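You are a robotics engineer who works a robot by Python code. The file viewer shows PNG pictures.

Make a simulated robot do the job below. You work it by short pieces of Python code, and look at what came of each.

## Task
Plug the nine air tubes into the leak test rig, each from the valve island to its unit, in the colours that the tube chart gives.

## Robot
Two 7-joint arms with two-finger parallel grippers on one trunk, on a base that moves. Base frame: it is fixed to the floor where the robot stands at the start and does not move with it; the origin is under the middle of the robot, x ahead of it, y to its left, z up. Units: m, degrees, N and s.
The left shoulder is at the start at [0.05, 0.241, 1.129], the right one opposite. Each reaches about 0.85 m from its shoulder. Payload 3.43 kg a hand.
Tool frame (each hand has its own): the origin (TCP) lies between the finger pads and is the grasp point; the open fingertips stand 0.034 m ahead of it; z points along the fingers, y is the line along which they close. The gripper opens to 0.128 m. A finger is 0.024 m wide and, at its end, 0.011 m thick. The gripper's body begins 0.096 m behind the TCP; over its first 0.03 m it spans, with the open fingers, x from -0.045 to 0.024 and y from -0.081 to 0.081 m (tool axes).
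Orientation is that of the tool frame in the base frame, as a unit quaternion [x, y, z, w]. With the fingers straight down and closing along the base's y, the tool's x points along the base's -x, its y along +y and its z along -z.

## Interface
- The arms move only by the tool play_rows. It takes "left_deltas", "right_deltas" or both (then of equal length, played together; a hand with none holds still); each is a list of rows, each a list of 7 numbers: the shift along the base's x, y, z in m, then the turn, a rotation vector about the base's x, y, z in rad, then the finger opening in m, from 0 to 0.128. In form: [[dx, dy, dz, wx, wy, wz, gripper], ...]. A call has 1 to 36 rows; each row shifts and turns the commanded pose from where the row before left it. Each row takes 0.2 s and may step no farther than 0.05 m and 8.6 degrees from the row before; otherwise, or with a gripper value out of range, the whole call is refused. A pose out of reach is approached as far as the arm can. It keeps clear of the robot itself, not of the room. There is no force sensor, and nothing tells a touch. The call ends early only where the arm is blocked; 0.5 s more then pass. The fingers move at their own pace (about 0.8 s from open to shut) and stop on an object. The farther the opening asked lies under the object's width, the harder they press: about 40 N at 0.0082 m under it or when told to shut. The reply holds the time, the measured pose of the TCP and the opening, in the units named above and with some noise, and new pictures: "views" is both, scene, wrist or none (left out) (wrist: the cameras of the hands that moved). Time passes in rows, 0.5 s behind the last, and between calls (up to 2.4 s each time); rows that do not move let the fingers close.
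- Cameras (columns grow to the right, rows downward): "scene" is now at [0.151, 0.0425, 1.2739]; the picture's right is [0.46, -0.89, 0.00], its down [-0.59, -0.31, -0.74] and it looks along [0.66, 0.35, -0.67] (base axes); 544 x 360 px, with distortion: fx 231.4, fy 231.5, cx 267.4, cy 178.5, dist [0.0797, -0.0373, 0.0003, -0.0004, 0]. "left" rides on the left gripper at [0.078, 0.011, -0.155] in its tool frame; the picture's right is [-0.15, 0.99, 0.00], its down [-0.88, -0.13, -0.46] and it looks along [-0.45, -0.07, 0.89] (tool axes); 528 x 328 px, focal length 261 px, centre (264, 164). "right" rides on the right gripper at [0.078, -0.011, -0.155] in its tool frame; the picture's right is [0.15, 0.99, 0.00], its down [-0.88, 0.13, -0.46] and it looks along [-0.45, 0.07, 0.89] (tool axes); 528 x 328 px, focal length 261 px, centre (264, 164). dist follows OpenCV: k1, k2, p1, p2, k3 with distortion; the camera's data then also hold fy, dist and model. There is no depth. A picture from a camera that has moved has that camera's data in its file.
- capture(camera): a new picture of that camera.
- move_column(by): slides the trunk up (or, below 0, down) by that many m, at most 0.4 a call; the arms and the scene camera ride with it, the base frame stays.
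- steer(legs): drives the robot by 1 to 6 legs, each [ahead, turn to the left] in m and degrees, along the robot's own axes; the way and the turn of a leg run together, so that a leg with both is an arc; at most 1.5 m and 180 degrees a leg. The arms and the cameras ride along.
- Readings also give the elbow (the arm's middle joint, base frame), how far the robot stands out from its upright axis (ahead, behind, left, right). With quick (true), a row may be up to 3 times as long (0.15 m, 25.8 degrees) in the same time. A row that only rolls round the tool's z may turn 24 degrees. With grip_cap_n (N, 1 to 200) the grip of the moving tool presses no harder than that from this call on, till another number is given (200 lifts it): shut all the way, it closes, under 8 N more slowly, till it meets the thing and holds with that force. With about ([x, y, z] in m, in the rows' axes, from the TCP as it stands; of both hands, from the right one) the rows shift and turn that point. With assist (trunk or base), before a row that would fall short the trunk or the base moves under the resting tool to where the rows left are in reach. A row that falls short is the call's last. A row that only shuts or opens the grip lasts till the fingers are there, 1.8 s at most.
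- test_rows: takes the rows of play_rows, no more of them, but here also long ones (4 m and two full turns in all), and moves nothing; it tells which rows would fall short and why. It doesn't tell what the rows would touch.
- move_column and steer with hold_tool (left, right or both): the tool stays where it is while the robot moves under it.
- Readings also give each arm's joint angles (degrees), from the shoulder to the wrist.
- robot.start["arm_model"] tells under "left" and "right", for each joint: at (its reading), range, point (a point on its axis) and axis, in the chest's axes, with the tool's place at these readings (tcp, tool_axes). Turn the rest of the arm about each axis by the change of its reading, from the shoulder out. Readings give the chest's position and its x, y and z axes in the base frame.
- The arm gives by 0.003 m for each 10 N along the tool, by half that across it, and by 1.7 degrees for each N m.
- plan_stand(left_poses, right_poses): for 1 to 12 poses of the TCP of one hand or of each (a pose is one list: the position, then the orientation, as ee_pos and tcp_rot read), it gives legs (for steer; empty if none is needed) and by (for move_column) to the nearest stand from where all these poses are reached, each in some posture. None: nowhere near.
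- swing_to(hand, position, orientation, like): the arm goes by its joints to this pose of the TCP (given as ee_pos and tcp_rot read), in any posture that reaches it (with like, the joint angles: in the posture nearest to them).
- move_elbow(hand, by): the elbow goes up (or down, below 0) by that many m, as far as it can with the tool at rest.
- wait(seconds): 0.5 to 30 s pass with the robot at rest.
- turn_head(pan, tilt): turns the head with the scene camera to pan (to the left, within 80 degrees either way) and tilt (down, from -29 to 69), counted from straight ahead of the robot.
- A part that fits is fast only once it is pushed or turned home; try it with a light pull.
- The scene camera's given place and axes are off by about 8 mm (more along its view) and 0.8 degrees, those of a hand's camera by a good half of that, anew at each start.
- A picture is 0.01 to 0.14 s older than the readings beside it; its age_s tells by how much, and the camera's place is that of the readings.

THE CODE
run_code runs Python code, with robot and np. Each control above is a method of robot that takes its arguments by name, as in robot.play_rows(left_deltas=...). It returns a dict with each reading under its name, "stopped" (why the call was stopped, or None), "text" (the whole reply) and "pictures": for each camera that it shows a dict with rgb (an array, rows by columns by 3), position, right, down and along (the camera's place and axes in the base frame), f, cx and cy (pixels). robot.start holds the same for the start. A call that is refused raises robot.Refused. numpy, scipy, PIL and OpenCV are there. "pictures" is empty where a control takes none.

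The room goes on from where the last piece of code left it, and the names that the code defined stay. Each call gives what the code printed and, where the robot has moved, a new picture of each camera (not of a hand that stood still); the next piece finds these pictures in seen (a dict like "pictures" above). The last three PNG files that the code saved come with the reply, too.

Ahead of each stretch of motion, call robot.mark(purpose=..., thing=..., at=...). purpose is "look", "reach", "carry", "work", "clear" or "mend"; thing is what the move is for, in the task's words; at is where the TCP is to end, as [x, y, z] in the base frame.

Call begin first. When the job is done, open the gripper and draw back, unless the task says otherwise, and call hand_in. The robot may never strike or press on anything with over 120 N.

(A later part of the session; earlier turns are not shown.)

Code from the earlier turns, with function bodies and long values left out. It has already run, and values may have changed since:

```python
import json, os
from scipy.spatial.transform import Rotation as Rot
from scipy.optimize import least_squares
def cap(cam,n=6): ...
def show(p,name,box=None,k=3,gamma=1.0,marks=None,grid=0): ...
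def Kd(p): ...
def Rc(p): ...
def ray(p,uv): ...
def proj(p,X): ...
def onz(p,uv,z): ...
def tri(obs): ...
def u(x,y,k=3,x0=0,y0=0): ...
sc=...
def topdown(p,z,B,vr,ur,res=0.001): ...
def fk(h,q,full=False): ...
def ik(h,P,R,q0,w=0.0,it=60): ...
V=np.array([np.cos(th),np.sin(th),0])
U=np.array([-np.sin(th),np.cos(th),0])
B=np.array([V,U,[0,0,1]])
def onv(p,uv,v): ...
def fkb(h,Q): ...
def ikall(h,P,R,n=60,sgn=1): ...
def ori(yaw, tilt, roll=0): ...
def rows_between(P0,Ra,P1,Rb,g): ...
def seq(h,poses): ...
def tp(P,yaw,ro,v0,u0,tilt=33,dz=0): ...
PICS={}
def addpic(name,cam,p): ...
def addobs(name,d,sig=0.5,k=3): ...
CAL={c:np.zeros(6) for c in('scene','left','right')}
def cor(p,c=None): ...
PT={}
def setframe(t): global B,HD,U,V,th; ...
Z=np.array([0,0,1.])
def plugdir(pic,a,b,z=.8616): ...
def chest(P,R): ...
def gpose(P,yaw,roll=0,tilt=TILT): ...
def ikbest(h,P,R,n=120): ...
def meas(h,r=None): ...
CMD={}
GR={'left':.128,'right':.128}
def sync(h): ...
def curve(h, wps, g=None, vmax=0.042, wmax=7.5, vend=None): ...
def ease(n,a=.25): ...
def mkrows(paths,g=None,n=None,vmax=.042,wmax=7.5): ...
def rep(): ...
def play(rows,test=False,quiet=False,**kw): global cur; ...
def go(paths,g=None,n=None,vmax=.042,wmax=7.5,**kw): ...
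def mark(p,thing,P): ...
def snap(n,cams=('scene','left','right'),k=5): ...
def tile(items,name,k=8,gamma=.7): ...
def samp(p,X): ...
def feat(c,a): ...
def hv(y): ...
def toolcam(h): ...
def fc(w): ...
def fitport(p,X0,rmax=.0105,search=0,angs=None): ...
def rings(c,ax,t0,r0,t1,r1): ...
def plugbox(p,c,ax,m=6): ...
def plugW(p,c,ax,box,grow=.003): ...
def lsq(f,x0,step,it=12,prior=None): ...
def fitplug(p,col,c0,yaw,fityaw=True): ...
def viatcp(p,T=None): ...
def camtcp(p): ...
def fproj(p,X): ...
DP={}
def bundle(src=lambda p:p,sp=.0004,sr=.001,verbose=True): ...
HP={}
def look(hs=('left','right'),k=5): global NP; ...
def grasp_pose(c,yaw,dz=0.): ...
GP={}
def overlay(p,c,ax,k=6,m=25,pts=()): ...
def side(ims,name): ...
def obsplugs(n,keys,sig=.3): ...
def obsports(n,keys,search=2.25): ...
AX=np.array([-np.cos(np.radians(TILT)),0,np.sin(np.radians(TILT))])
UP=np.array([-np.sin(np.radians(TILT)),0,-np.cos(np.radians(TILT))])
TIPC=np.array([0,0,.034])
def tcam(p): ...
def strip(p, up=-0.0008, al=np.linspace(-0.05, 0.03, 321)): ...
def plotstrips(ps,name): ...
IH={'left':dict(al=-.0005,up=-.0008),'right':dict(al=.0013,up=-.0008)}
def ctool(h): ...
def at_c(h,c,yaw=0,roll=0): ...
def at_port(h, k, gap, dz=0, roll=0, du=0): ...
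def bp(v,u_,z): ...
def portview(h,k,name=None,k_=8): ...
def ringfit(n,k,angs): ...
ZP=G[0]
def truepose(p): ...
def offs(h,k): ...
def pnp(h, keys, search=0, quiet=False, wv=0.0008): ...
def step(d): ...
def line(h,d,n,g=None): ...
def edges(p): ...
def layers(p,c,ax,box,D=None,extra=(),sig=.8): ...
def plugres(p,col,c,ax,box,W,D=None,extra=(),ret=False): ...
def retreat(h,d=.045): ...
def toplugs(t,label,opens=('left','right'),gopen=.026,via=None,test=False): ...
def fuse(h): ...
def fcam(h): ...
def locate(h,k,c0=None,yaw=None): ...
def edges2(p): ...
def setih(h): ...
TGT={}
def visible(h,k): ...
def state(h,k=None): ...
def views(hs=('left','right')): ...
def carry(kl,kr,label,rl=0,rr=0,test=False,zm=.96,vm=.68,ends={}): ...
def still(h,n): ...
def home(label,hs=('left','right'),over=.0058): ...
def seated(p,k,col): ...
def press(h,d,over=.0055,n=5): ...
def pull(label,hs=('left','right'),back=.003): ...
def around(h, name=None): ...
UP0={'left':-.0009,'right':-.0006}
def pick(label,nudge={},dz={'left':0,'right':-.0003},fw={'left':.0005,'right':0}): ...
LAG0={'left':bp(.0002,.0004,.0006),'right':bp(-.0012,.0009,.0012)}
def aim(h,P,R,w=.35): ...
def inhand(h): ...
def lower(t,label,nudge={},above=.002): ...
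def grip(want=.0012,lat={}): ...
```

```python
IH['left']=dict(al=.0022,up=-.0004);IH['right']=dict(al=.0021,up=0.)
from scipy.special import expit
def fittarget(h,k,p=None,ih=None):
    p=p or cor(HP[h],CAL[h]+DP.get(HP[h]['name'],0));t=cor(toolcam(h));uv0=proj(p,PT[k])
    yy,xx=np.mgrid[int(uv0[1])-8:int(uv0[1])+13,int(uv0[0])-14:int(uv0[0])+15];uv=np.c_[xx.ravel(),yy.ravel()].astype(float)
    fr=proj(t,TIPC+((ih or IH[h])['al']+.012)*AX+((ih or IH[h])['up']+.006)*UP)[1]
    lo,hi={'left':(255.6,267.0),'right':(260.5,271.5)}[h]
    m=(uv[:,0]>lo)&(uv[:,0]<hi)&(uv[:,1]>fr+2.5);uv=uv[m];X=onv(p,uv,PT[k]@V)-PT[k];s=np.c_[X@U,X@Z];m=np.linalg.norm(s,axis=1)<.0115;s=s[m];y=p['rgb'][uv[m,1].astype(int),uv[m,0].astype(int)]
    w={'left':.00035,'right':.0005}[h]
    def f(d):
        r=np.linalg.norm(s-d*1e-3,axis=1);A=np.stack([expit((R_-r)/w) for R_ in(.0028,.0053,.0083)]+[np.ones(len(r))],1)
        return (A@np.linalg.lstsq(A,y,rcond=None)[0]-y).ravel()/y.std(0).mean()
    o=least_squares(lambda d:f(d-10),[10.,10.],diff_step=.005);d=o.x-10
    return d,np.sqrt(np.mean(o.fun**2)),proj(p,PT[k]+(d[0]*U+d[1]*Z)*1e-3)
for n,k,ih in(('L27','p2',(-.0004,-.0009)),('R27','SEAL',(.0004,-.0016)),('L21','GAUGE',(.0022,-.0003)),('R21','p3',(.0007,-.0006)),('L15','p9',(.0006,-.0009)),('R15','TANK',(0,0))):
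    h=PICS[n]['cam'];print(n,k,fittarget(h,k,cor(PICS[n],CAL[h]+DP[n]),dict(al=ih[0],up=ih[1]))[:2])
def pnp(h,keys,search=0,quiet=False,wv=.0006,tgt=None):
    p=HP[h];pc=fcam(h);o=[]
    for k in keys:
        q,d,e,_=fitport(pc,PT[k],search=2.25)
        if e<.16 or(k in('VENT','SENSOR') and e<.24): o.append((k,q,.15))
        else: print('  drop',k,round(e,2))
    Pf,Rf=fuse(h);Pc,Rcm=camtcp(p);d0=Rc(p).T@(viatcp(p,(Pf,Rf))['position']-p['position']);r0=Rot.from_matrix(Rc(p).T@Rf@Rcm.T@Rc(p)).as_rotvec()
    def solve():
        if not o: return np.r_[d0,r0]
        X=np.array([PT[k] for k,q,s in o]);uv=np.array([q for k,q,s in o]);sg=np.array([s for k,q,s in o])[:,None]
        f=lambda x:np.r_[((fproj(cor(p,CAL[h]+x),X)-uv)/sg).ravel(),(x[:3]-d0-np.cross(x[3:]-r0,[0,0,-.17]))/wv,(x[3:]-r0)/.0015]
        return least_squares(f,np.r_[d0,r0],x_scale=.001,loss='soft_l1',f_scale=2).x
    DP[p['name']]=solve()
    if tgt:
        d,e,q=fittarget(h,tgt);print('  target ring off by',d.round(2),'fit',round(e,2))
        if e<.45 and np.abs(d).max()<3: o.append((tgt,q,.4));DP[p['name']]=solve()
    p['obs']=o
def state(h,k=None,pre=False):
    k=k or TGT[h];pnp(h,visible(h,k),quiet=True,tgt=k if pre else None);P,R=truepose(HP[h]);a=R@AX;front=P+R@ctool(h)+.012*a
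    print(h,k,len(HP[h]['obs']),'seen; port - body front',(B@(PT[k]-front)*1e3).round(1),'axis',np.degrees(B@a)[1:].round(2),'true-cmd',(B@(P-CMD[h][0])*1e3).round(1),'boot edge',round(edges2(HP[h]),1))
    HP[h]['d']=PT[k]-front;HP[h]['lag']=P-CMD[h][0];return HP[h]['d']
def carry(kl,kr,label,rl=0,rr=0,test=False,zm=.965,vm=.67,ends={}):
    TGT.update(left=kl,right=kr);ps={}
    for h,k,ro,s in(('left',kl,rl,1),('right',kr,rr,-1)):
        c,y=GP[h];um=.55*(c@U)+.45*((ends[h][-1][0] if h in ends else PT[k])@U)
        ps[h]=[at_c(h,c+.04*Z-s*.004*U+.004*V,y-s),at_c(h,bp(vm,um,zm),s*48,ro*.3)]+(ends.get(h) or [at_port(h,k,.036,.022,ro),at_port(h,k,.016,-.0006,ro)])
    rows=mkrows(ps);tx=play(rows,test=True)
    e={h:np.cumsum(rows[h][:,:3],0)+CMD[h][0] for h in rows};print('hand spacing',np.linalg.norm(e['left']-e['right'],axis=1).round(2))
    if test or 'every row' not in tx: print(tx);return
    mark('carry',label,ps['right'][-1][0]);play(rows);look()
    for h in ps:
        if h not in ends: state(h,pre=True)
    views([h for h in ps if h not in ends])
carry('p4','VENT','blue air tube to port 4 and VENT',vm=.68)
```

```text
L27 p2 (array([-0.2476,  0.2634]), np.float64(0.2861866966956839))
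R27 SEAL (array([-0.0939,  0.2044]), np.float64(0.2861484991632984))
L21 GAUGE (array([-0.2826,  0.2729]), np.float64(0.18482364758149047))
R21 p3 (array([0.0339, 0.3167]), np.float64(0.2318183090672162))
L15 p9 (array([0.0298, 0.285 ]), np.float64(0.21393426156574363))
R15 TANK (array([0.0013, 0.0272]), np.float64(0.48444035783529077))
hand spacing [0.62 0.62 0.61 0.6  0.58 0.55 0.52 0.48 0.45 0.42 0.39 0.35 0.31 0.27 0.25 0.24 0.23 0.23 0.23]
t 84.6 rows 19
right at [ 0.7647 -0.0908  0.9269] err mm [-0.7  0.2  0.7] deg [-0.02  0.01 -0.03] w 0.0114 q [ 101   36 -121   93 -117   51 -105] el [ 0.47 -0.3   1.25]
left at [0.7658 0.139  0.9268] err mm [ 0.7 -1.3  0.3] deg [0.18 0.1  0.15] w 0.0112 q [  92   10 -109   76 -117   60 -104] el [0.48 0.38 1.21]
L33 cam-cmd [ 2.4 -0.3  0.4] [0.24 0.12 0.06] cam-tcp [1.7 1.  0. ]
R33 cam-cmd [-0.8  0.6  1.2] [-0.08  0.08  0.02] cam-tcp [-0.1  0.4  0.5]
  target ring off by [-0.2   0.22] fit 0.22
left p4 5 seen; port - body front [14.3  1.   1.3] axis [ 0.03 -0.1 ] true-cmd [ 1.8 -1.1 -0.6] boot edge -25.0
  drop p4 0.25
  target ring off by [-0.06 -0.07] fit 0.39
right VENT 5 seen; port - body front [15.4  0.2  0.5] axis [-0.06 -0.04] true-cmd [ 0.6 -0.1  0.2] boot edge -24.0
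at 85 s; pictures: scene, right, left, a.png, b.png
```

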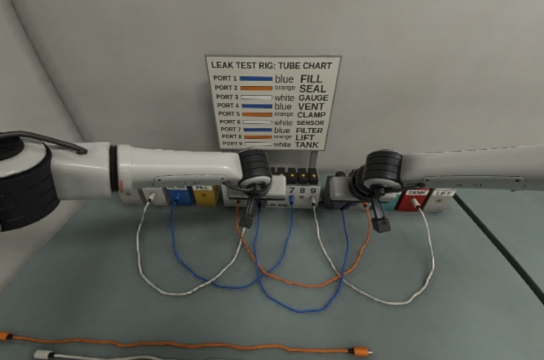

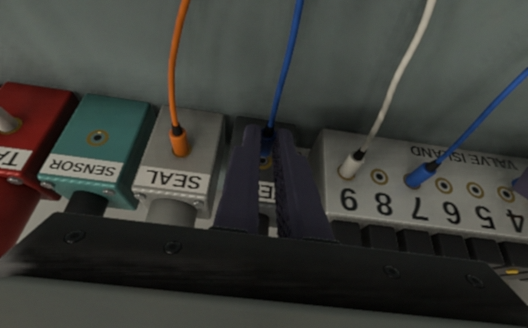

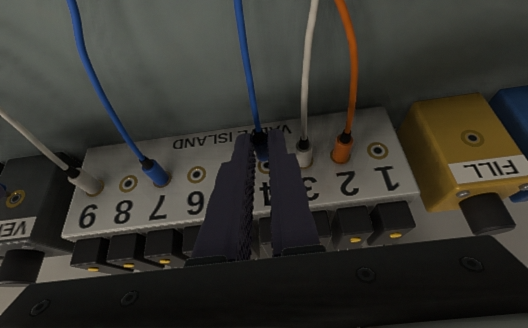

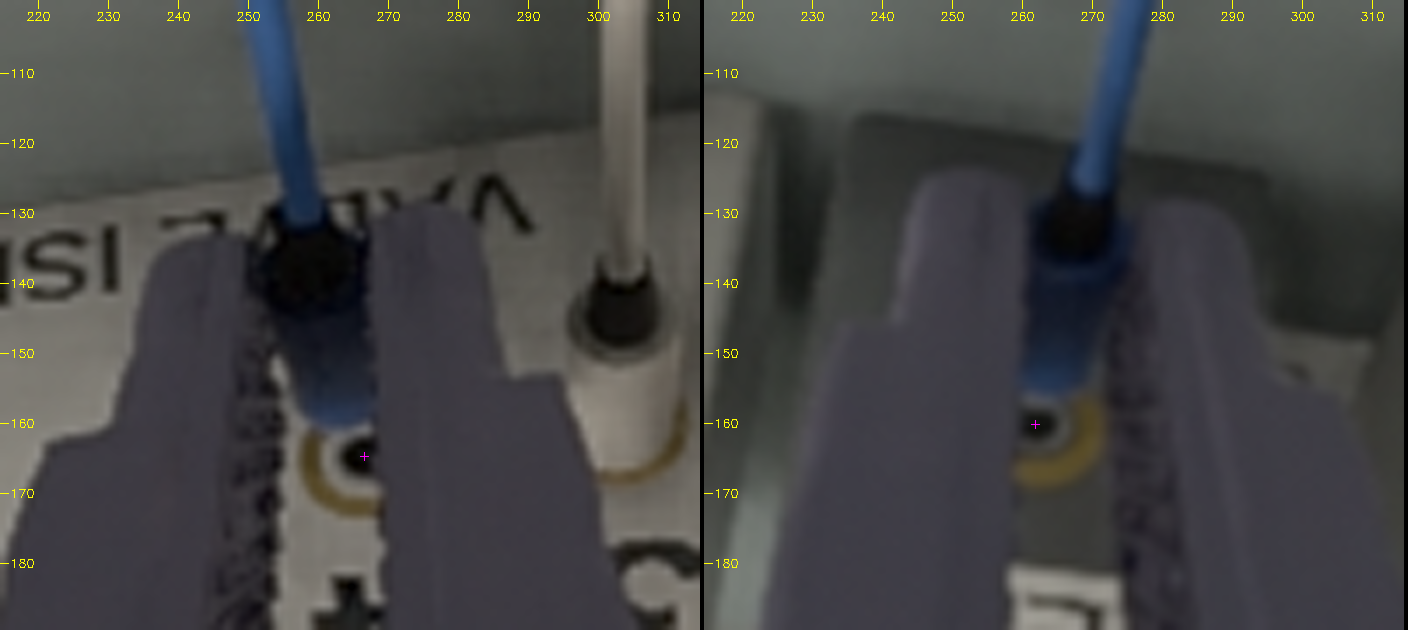

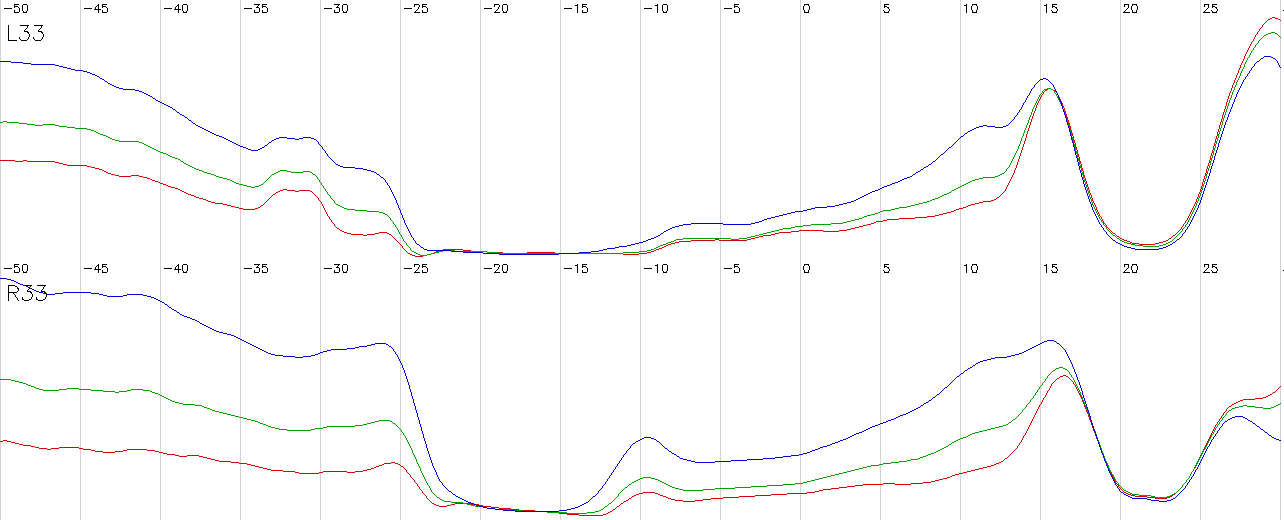

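```python
HP['right']['d']-=.0004*Z;HP['left']['d']-=.0003*Z
home('blue air tube into port 4 and VENT')
```

```text
t 86.0 rows 6
right at [ 0.7802 -0.091   0.9278] err mm [-7.  -0.1  1.3] deg [-0.08  0.87 -0.2 ] w 0.0113 q [ 100   34 -120   88 -113   50 -110] el [ 0.47 -0.29  1.24]
left at [0.7799 0.1406 0.9274] err mm [-7.1 -0.7 -1.3] deg [0.26 1.04 0.38] w 0.0111 q [  91    8 -108   70 -114   60 -109] el [0.49 0.37 1.21]
L34 cam-cmd [-6.2 -1.8  0.2] [0.18 1.05 0.27] cam-tcp [ 0.9 -1.1  1.4]
R34 cam-cmd [-6.5  1.2  1.8] [-0.26  0.98 -0.14] cam-tcp [0.5 1.3 0.5]
left p4 4 seen; port - body front [ 0.6  0.  -0.1] axis [ 0.21 -0.89] true-cmd [-6.  -1.3 -1. ] boot edge -26.3
right VENT 4 seen; port - body front [ 0.4 -0.2 -0.5] axis [-0.23 -0.78] true-cmd [-5.8  0.3  1.2] boot edge -24.2
at 86 s; pictures: scene, right, left, a.png, b.png
```

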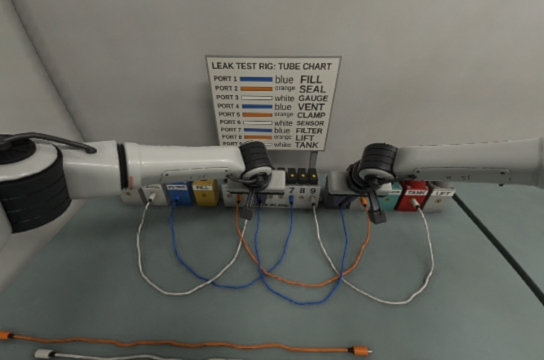

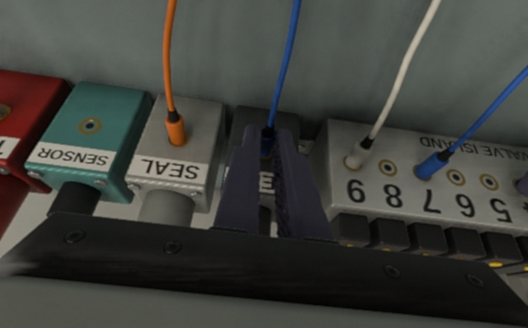

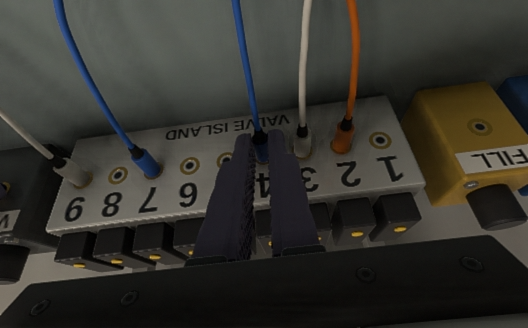

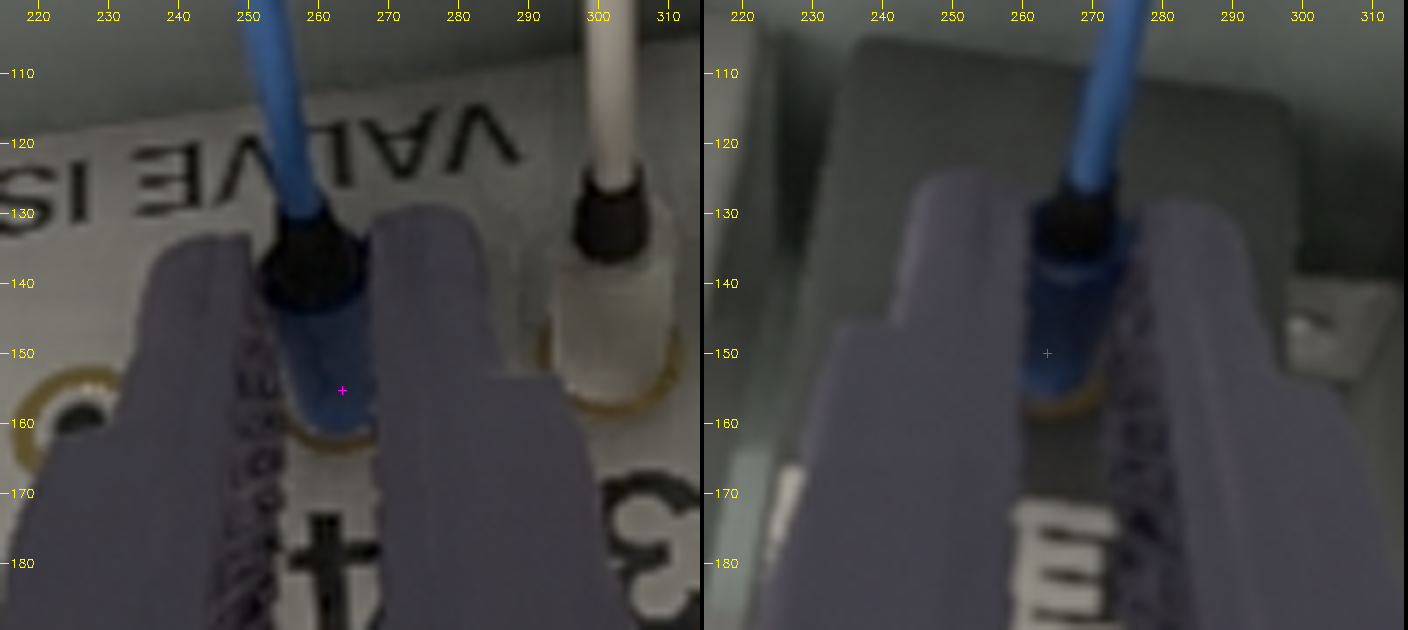

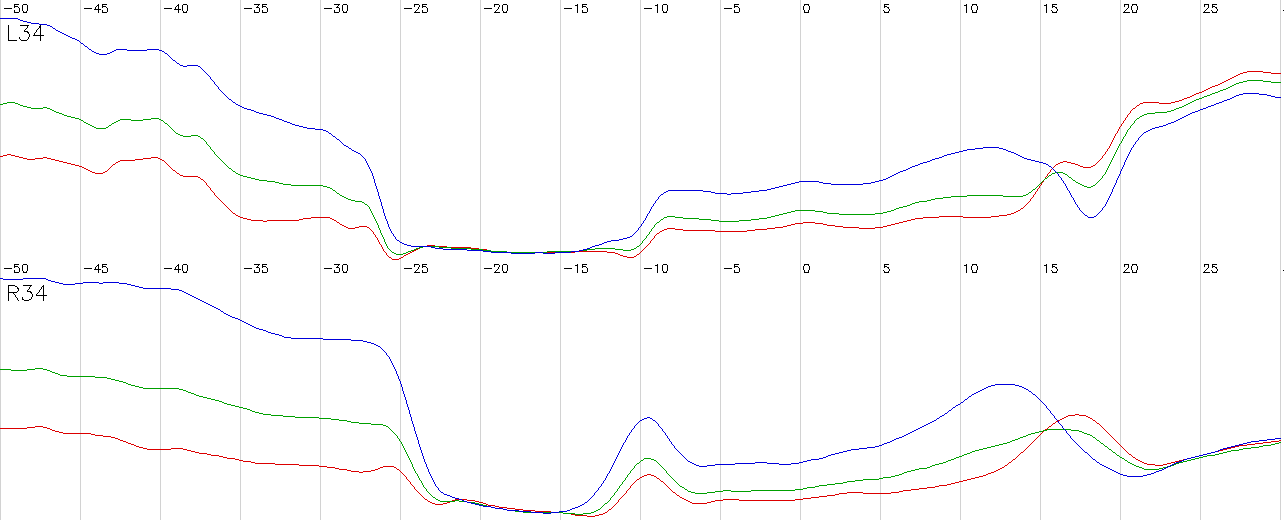

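```python
def pullcheck(label,hs=('left','right')):
    d0={h:HP[h]['d'].copy() for h in hs};pull(label,hs)
    ok=all((HP[h]['d']-d0[h])@V<.0008 and HP[h]['lag']@V>.0015 for h in hs);print('held' if ok else 'CHECK');os.replace('a.png','c.png');return ok
if pullcheck('light pull on the blue plugs in port 4 and VENT'):
    toplugs(4,('blue air tube','second orange air tube, both plugs'),gopen=.024)
    side([around(h) for h in GP],'a.png')
```

```text
t 86.9 rows 2
right at [ 0.7802 -0.0903  0.9271] err mm [1.9 0.5 0.9] deg [ 0.02 -0.25  0.12] w 0.0113 q [ 101   34 -122   90 -115   49 -107] el [ 0.47 -0.3   1.25]
left at [0.7796 0.1395 0.9286] err mm [ 1.6 -1.8  1.1] deg [-0.    0.12 -0.02] w 0.0111 q [  92    9 -108   72 -116   59 -107] el [0.49 0.38 1.21]
L35 cam-cmd [ 2.4 -1.   1.3] [-0.04  0.16 -0.04] cam-tcp [0.8 0.7 0.2]
R35 cam-cmd [2.2 0.5 0.4] [ 0.04 -0.09  0.06] cam-tcp [ 0.3 -0.  -0.5]
left p4 4 seen; port - body front [ 0.7 -0.  -0.5] axis [-0.03 -0.12] true-cmd [ 2.5 -1.   0.2] boot edge -26.3
right VENT 4 seen; port - body front [ 0.4 -0.2 -0.5] axis [-0.01  0.15] true-cmd [2.5 0.1 0.9] boot edge -24.2
held
t 92.3 rows 21
right at [ 0.4547 -0.0402  0.9119] err mm [0.6 0.3 0.3] deg [-0.16 -0.14  0.24] w 0.0241 q [  99   10 -118  115  -85   95   14] el [ 0.51 -0.17  1.25]
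left at [0.4548 0.584  0.9114] err mm [ 0.6  0.4 -0.2] deg [-0.06 -0.12  0.06] w 0.0242 q [ 101   80 -123  124 -125   94  -43] el [0.24 0.64 1.22]
L36 cam-cmd [ 0.1  0.  -0.1] [-0.17 -0.16  0.1 ] cam-tcp [-0.5 -0.3  0.1]
R36 cam-cmd [-0.8 -0.5  1.3] [-0.15 -0.02  0.21] cam-tcp [-1.4 -0.8  1. ]
4L [0.4533 0.6032 0.8575] shift [-0.9  0.2  0. ] yaw 90.0 fit 0.029
4R [ 0.4537 -0.0604  0.8575] shift [-0.4 -0.6  0. ] yaw -90.4 fit 0.027
at 92 s; pictures: scene, right, left, c.png, b.png, a.png
```

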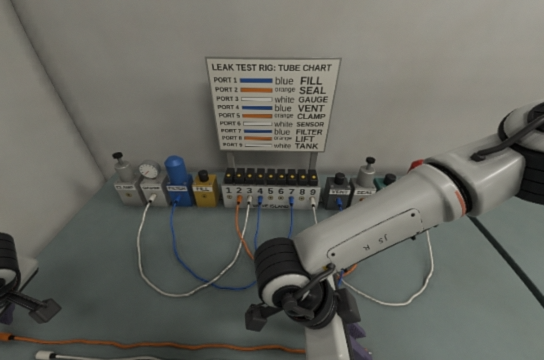

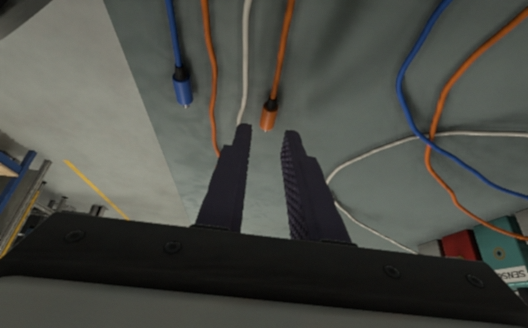

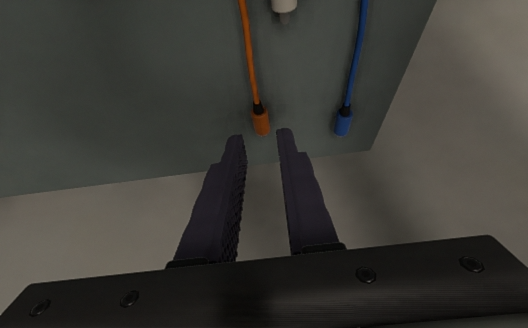

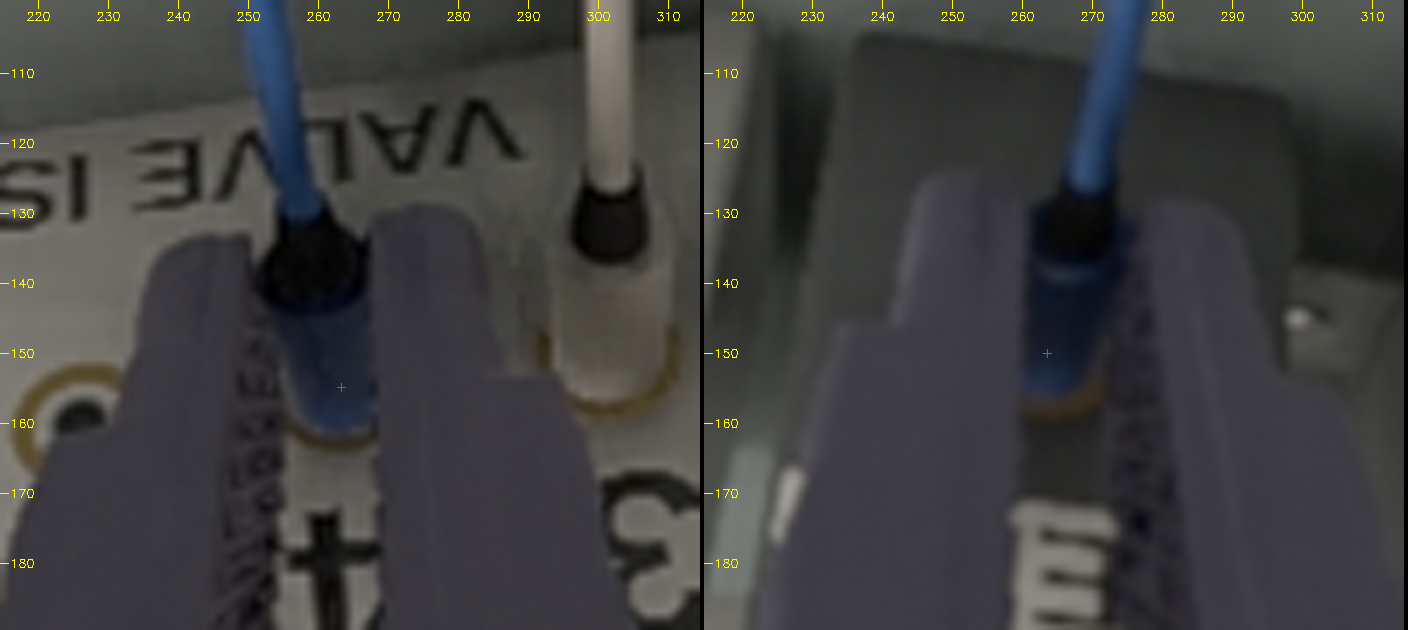

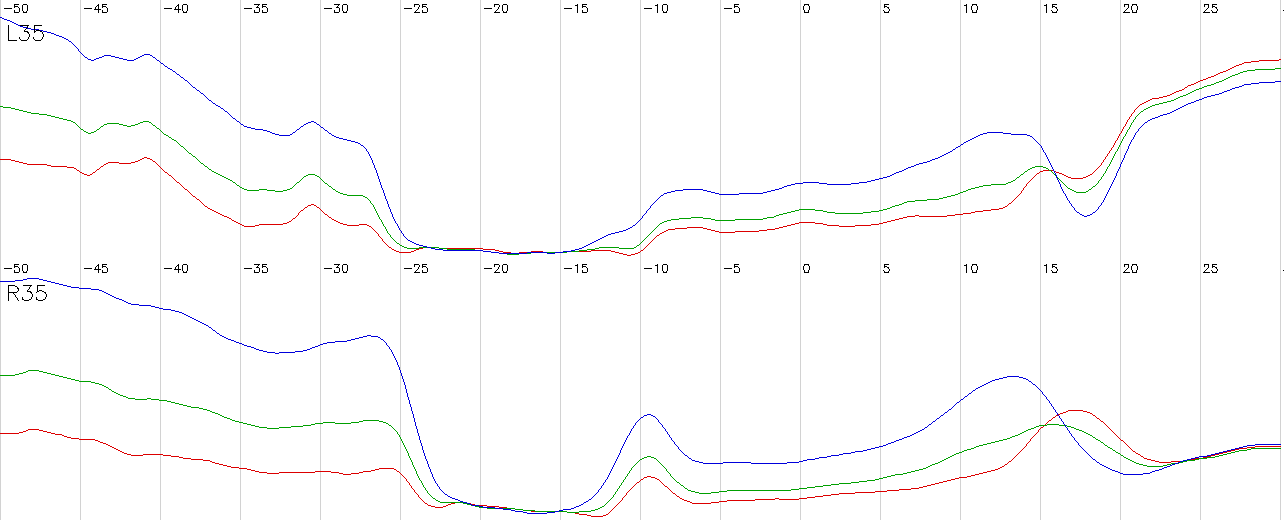

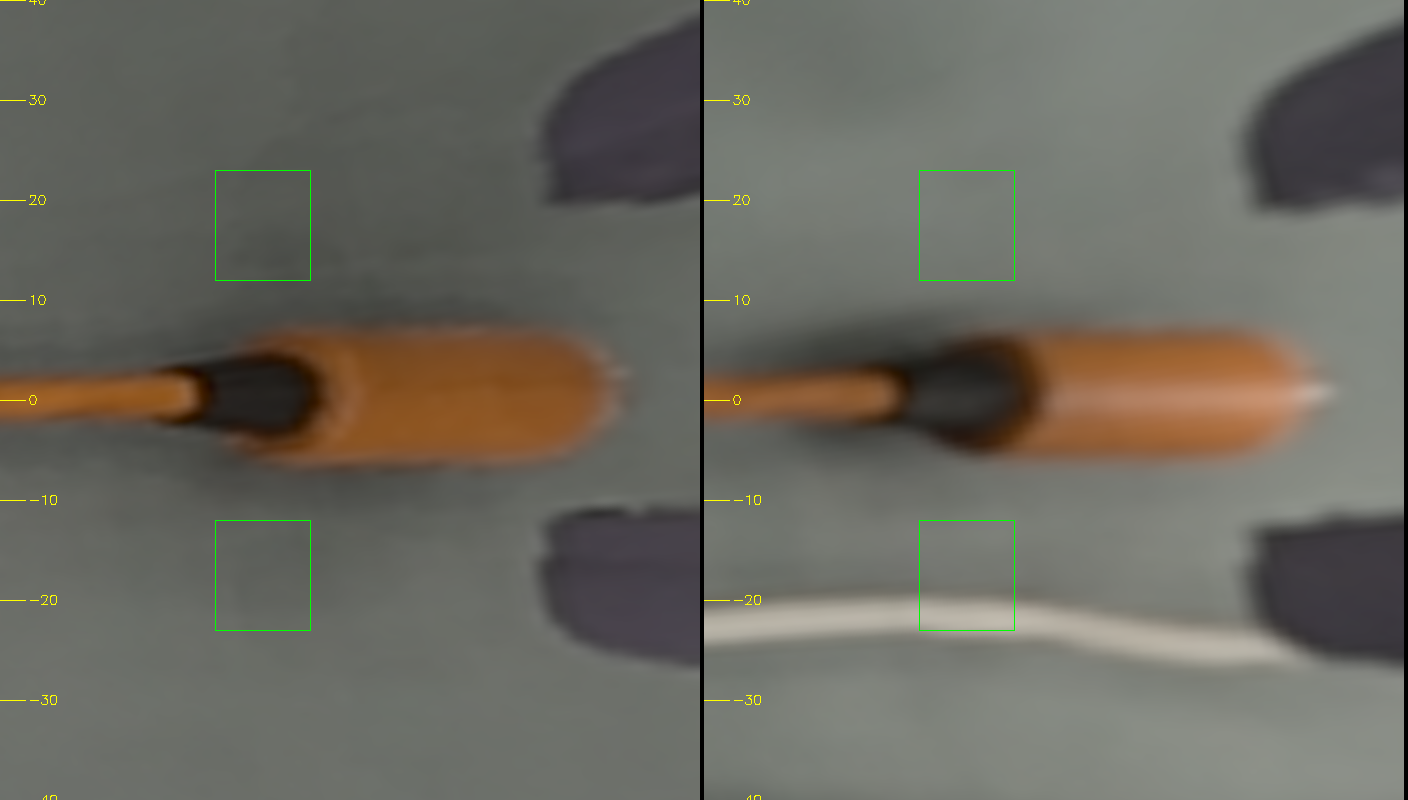

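```python
lower(4,'second orange air tube, both plugs',nudge={'right':.0045})
def okgrip(): return all(abs(inhand(h)[0]-.001)<.005 and abs(inhand(h)[1])<.007 and -.006<inhand(h)[2]<0 for h in GP)
if okgrip(): grip(want=.0005,lat={'right':0})
```

```text
t 93.6 rows 5
right at [ 0.4599 -0.0419  0.8888] err mm [ 0.8 -0.3  1.3] deg [-0.31 -0.1   0.1 ] w 0.0241 q [  97   10 -120  113  -87   93   14] el [ 0.51 -0.17  1.23]
left at [0.4534 0.5853 0.889 ] err mm [0.3 1.7 0.8] deg [-0.23 -0.25 -0.02] w 0.0242 q [  98   79 -124  123 -127   92  -41] el [0.25 0.64 1.21]
L37 cam-cmd [-0.5  1.2  1.3] [-0.15 -0.2   0.09] cam-tcp [-0.9 -0.5  0.5]
R37 cam-cmd [-1.1 -0.4  4.2] [-0.02 -0.05  0.08] cam-tcp [-1.9 -0.1  2.9]
4L [0.4536 0.6027 0.8575] shift [ 0.2 -0.5  0. ] yaw 89.7 fit 0.039
   in hand al,y,up [-0.5 -0.5 -3. ]
4R [ 0.4545 -0.0592  0.8575] shift [0.3 1.2 0. ] yaw -90.2 fit 0.046
   in hand al,y,up [-1.3 -4.4 -3.8]
left last step [ 0.3 -1.  -2.5]
right last step [ 0.   1.8 -3.3]
t 94.5 rows 2
right at [ 0.4586 -0.0397  0.8872] err mm [-0.5  0.3  3. ] deg [-0.2  -0.01  0.15] w 0.0115 q [  96    9 -120  112  -87   93   14] el [ 0.51 -0.17  1.23]
left at [0.4537 0.5832 0.8862] err mm [0.3 0.7 0.5] deg [-0.23 -0.25 -0.02] w 0.0111 q [  98   78 -124  123 -127   91  -40] el [0.25 0.64 1.21]
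L38 cam-cmd [-0.1  1.6  1.5] [-0.15 -0.28 -0.11] cam-tcp [-0.4  0.9  0.9]
R38 cam-cmd [-1.   0.7  2.6] [-0.06 -0.01  0.1 ] cam-tcp [-0.5  0.4 -0.5]
left boot edge -25.2 al 2.6 w 0.0111
   up -0.7
right boot edge -25.5 al 2.4 w 0.0115
   up -0.7
at 95 s; pictures: scene, right, left, a.png, b.png
```

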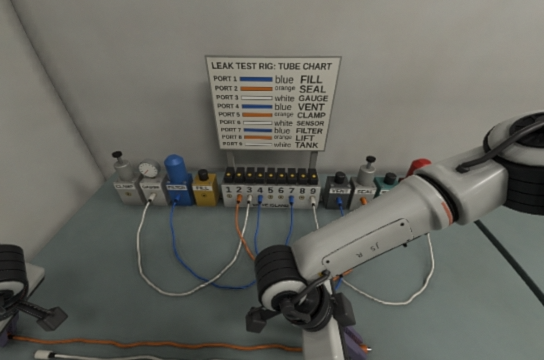

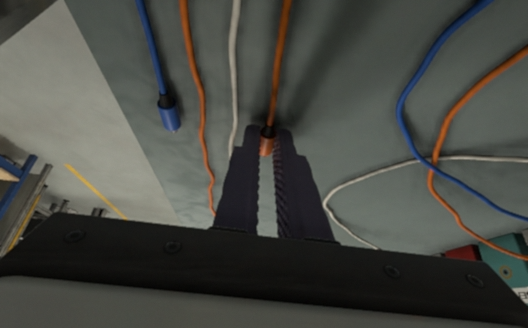

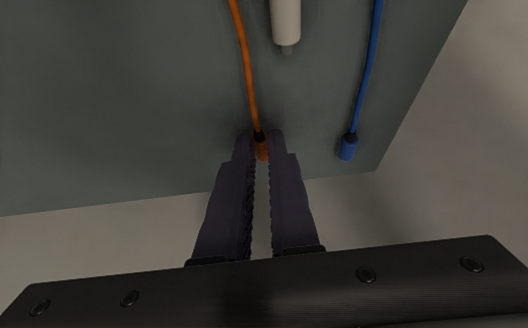

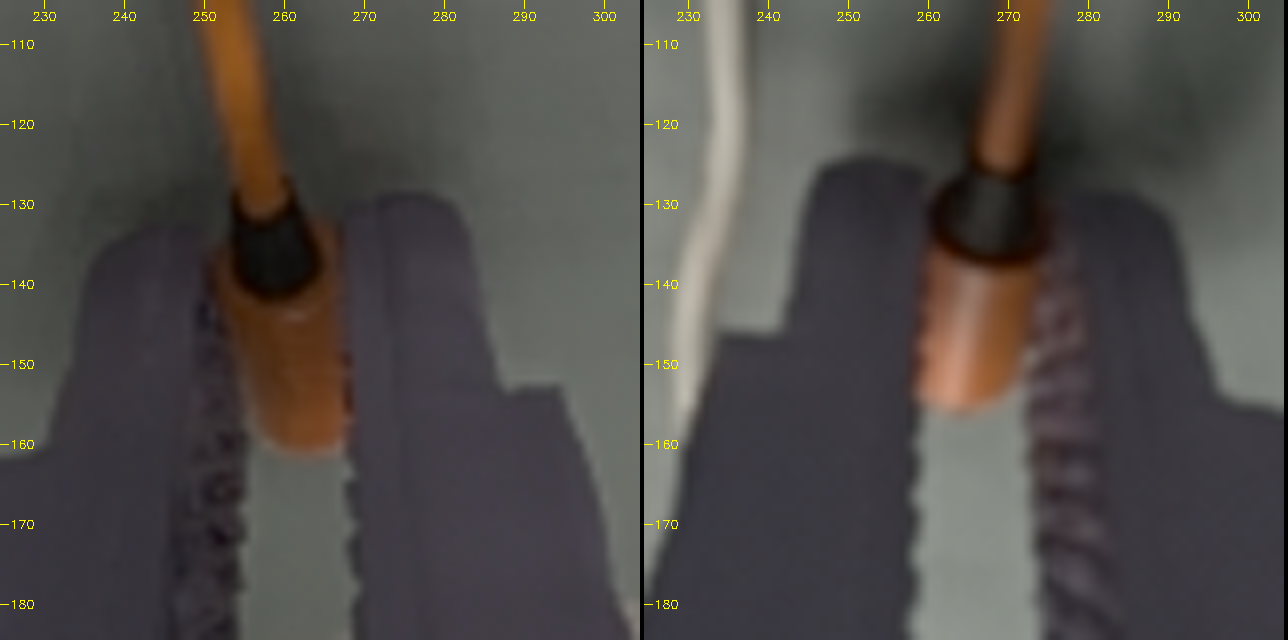

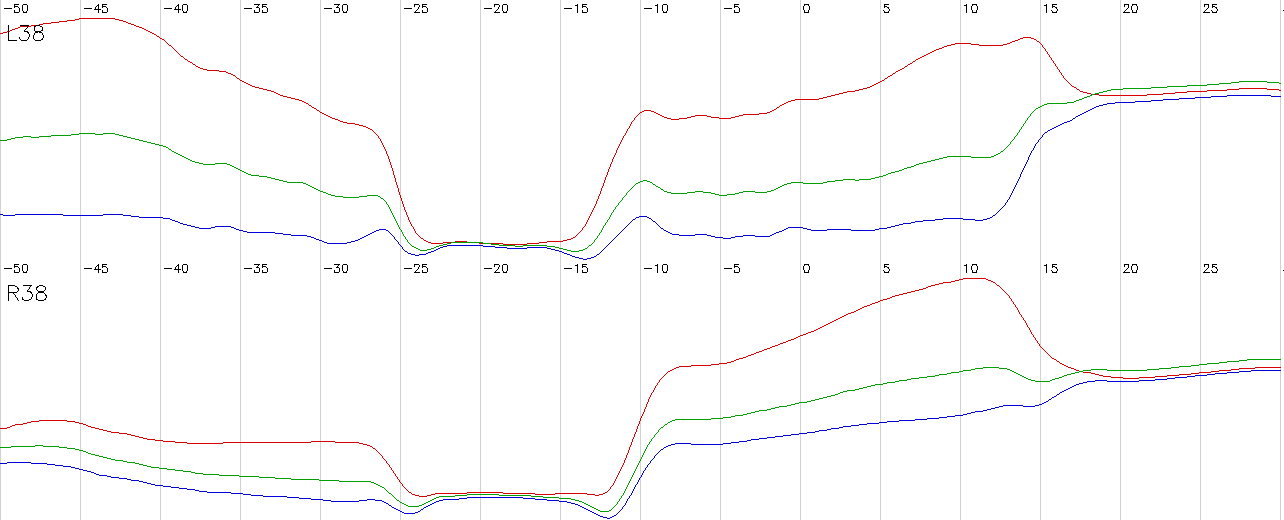

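```python
IH['left']=dict(al=.0022,up=-.0004);IH['right']=dict(al=.0019,up=-.0004)
carry('CLAMP','p5','orange air tube to port 5 and CLAMP',rl=8,vm=.66)
```

```text
hand spacing [0.62 0.62 0.61 0.6  0.58 0.56 0.55 0.53 0.51 0.49 0.47 0.45 0.43 0.42 0.42 0.42 0.42]
t 98.4 rows 17
right at [0.7676 0.1097 0.9276] err mm [2.2 0.5 1.1] deg [ 0.01 -0.36  0.12] w 0.0115 q [  96    4 -116   73 -112   59  -97] el [ 0.51 -0.14  1.23]
left at [0.7675 0.528  0.9288] err mm [ 2.3 -2.4  2.6] deg [-0.05 -0.15 -0.04] w 0.0112 q [  96   54 -116   79 -107   44 -148] el [0.36 0.58 1.22]
L39 cam-cmd [ 1.9 -1.9  3.6] [ 0.04 -0.1  -0.06] cam-tcp [-0.4  0.5  1.1]
R39 cam-cmd [ 1.4 -0.   1.7] [ 0.   -0.26  0.13] cam-tcp [-0.8 -0.5  0.6]
  target ring off by [-0.75  1.13] fit 0.22
left CLAMP 1 seen; port - body front [14.6  1.2 -1.4] axis [-0.03  0.09] true-cmd [ 1.4 -1.2  2. ] boot edge -25.2
  drop p1 0.16
  target ring off by [0.19 0.02] fit 0.26
right p5 3 seen; port - body front [13.6 -0.8 -0.7] axis [0.12 0.27] true-cmd [2.3 0.7 1.2] boot edge -25.2
at 98 s; pictures: scene, right, left, a.png, b.png
```

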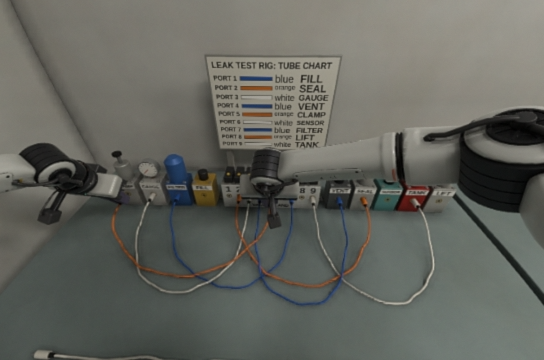

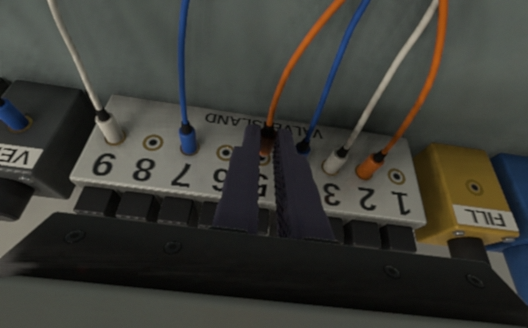

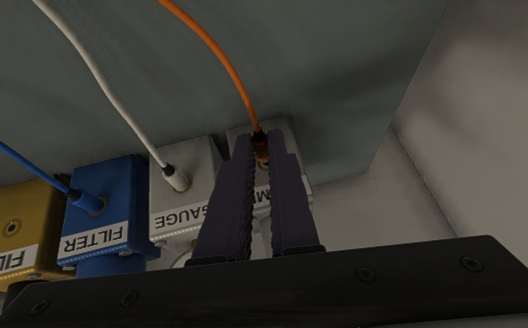

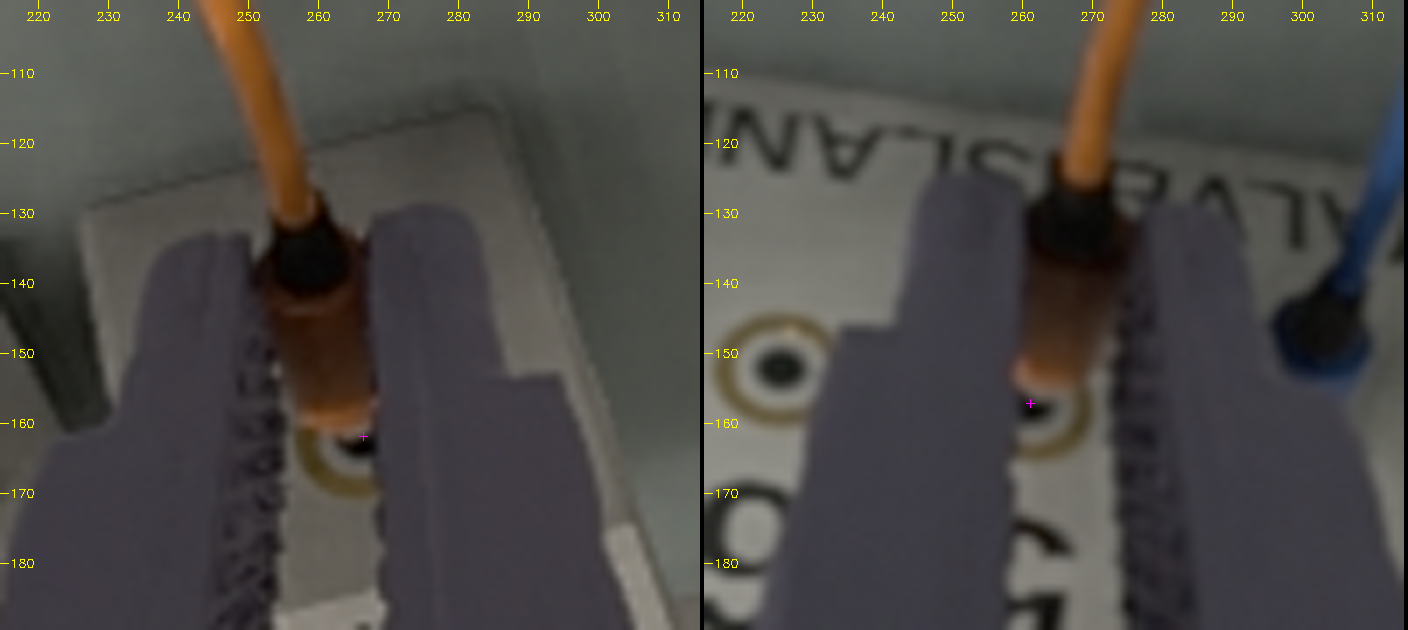

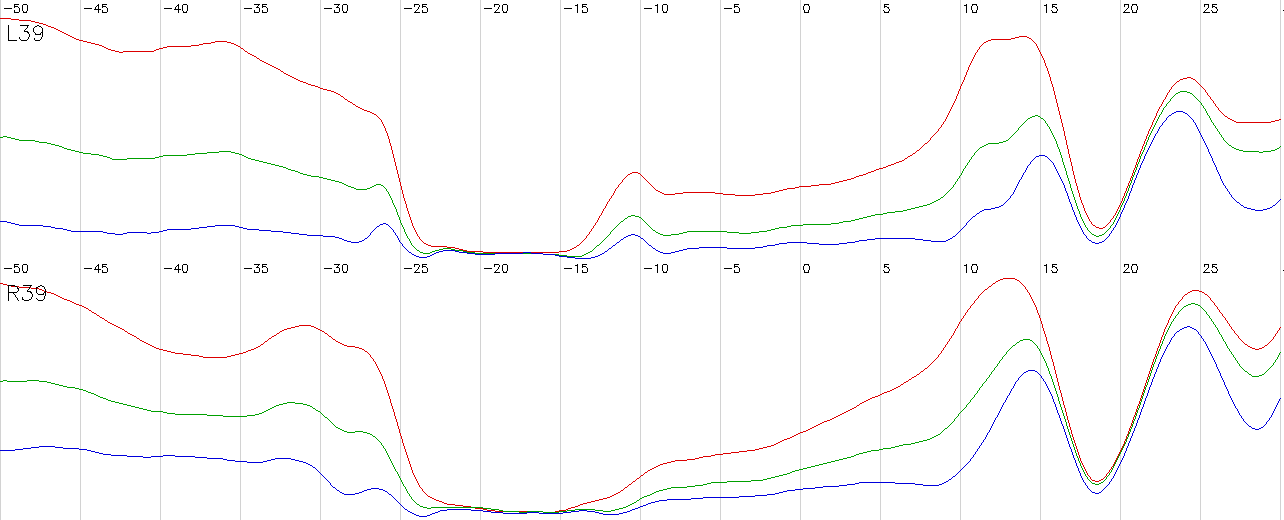

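```python
HP['left']['d']+=.0005*Z-.0003*U
home('orange air tube into port 5 and CLAMP')
```

```text
t 99.9 rows 6
right at [0.7814 0.1096 0.9288] err mm [-5.8  1.1  2.7] deg [-0.    0.86 -0.06] w 0.0115 q [  95    3 -115   67 -108   58 -102] el [ 0.51 -0.13  1.23]
left at [0.7808 0.5296 0.9256] err mm [-6.1 -1.7 -0.9] deg [-0.07  0.69  0.09] w 0.0111 q [  95   50 -115   73 -103   44 -152] el [0.38 0.57 1.22]
L40 cam-cmd [-4.6 -1.4  0.1] [-0.1   0.84 -0.03] cam-tcp [1.5 0.3 1. ]
R40 cam-cmd [-7.   0.2  3.1] [-0.09  0.85  0.15] cam-tcp [-1.2 -1.   0.4]
left CLAMP 0 seen; port - body front [-0.9  0.4  1. ] axis [ 0.03 -0.64] true-cmd [-4.5 -1.3 -0.4] boot edge -26.3
right p5 3 seen; port - body front [ 0.4  0.2 -1. ] axis [-0.01 -0.72] true-cmd [-5.7  0.6  2.4] boot edge -25.8
at 100 s; pictures: scene, right, left, a.png, b.png
```

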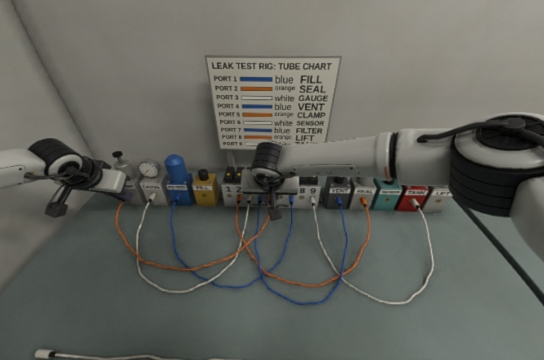

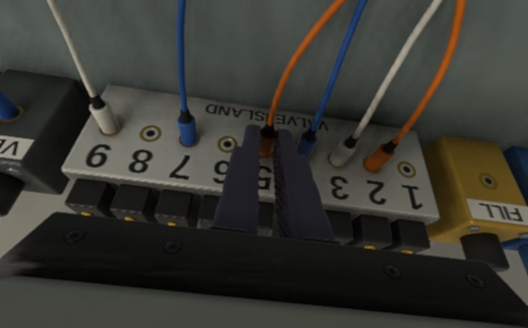

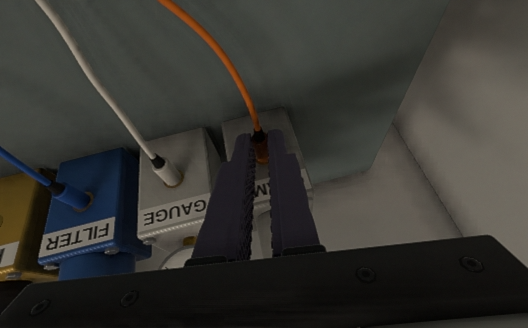

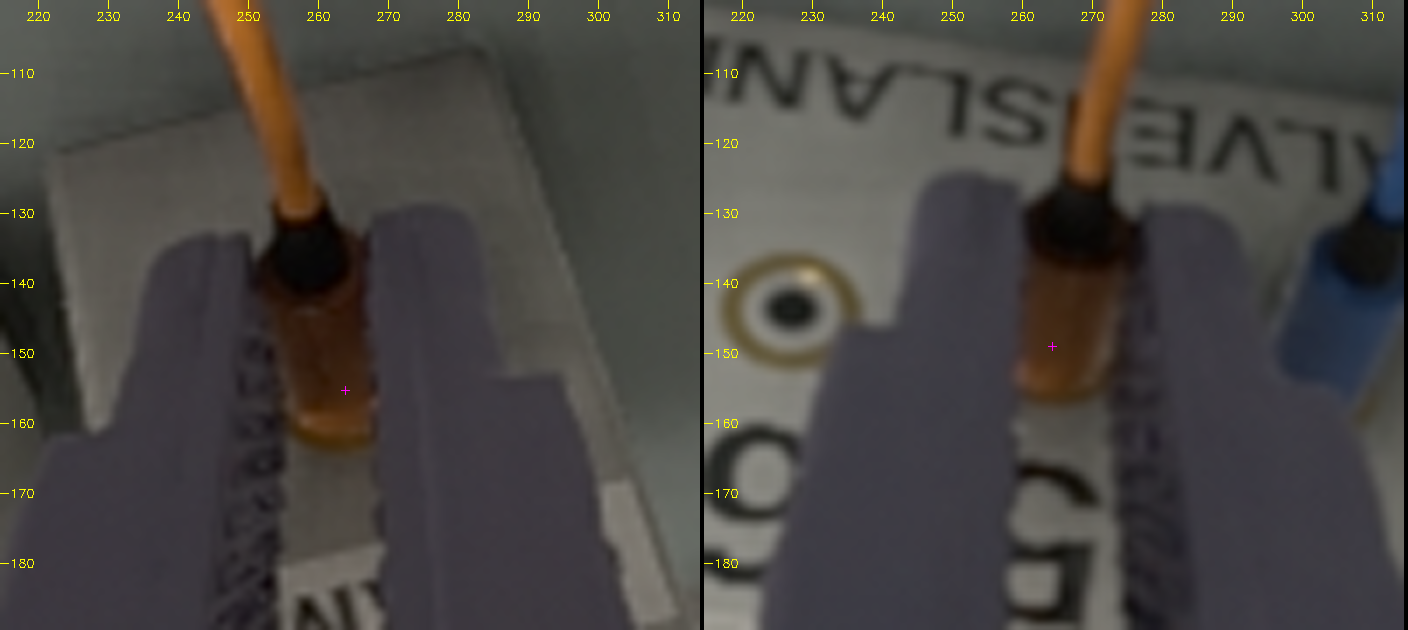

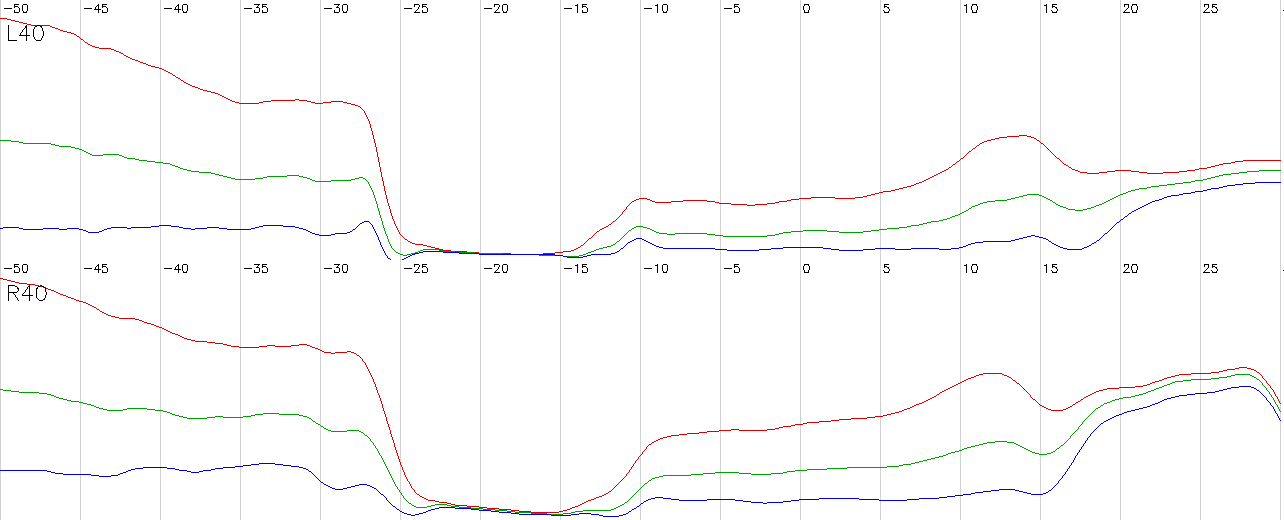

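```python
def ringshift(p0,p1):
    al=np.linspace(.012,.028,65);a=strip(p0,al=al)[1];a=a/a.mean();best=[]
    for s in np.arange(-3,3.01,.1):
        b=strip(p1,al=al+s*1e-3)[1];b=b/b.mean();best.append((np.abs(a-b).mean(),s))
    return round(min(best)[1],1)
print('ref',ringshift(PICS['L34'],PICS['L35']),ringshift(PICS['R7'],PICS['R8']))
def pullcheck(label,hs=('left','right')):
    p0={h:HP[h] for h in hs};pull(label,hs);s={h:ringshift(p0[h],HP[h]) for h in hs};print('ring moved mm',s)
    ok=all(s[h]<.8 and HP[h]['lag']@V>.0012 for h in hs);print('held' if ok else 'CHECK');os.replace('a.png','c.png');return ok
HP['left']['lag']=bp(-.0054,0,0)
if pullcheck('light pull on the orange plugs in port 5 and CLAMP'):
    toplugs(3,('orange air tube','third white air tube, both plugs'),gopen=.024)
    side([around(h) for h in GP],'a.png')
```

```text
ref 0.0 -1.8
t 100.6 rows 2
right at [0.7809 0.1096 0.9286] err mm [2.5 1.2 2.8] deg [0.08 0.11 0.12] w 0.0115 q [  96    4 -115   69 -110   58 -100] el [ 0.51 -0.14  1.23]
left at [0.7818 0.5311 0.9257] err mm [ 3.2 -0.2  0.4] deg [-0.05 -0.15 -0.04] w 0.0111 q [  95   52 -115   75 -105   43 -151] el [0.38 0.57 1.22]
L41 cam-cmd [ 2.5 -0.8  1. ] [-0.12 -0.18 -0.05] cam-tcp [-0.8 -0.6  0.7]
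R41 cam-cmd [1.4 0.6 2.9] [0.11 0.09 0.04] cam-tcp [-1.1 -0.5  0.1]
left CLAMP 0 seen; port - body front [ 0.2 -0.5  0.8] axis [-0.04  0.14] true-cmd [ 2.4 -0.4  0.6] boot edge -26.3
right p5 3 seen; port - body front [ 0.4  0.2 -1.1] axis [-0.01 -0.07] true-cmd [2.7 0.6 2.5] boot edge -25.8
ring moved mm {'left': np.float64(0.0), 'right': np.float64(-0.1)}
held
t 105.3 rows 17
right at [ 0.4303 -0.1417  0.9133] err mm [-0.4  0.   1.7] deg [-0.07 -0.07  0.22] w 0.0249 q [ 102   28 -124  132  -93   94   14] el [ 0.48 -0.27  1.26]
left at [0.432  0.483  0.9132] err mm [1.4 0.4 1.6] deg [ 0.06  0.01 -0.14] w 0.0243 q [  94   65 -118  135 -118  103  -20] el [0.31 0.61 1.21]
L42 cam-cmd [ 0.6 -0.8  1. ] [-0.08  0.11 -0.15] cam-tcp [-0.8 -1.2 -0.6]
R42 cam-cmd [ 0.5 -0.1  4. ] [-0.14 -0.14  0.04] cam-tcp [ 0.8 -0.1  2.3]
3L [0.4298 0.5014 0.8575] shift [-0.8 -0.5  0. ] yaw 90.5 fit 0.098
3R [ 0.4297 -0.1613  0.8575] shift [-0.9 -0.2  0. ] yaw -90.3 fit 0.099
at 105 s; pictures: scene, right, left, c.png, b.png, a.png
```

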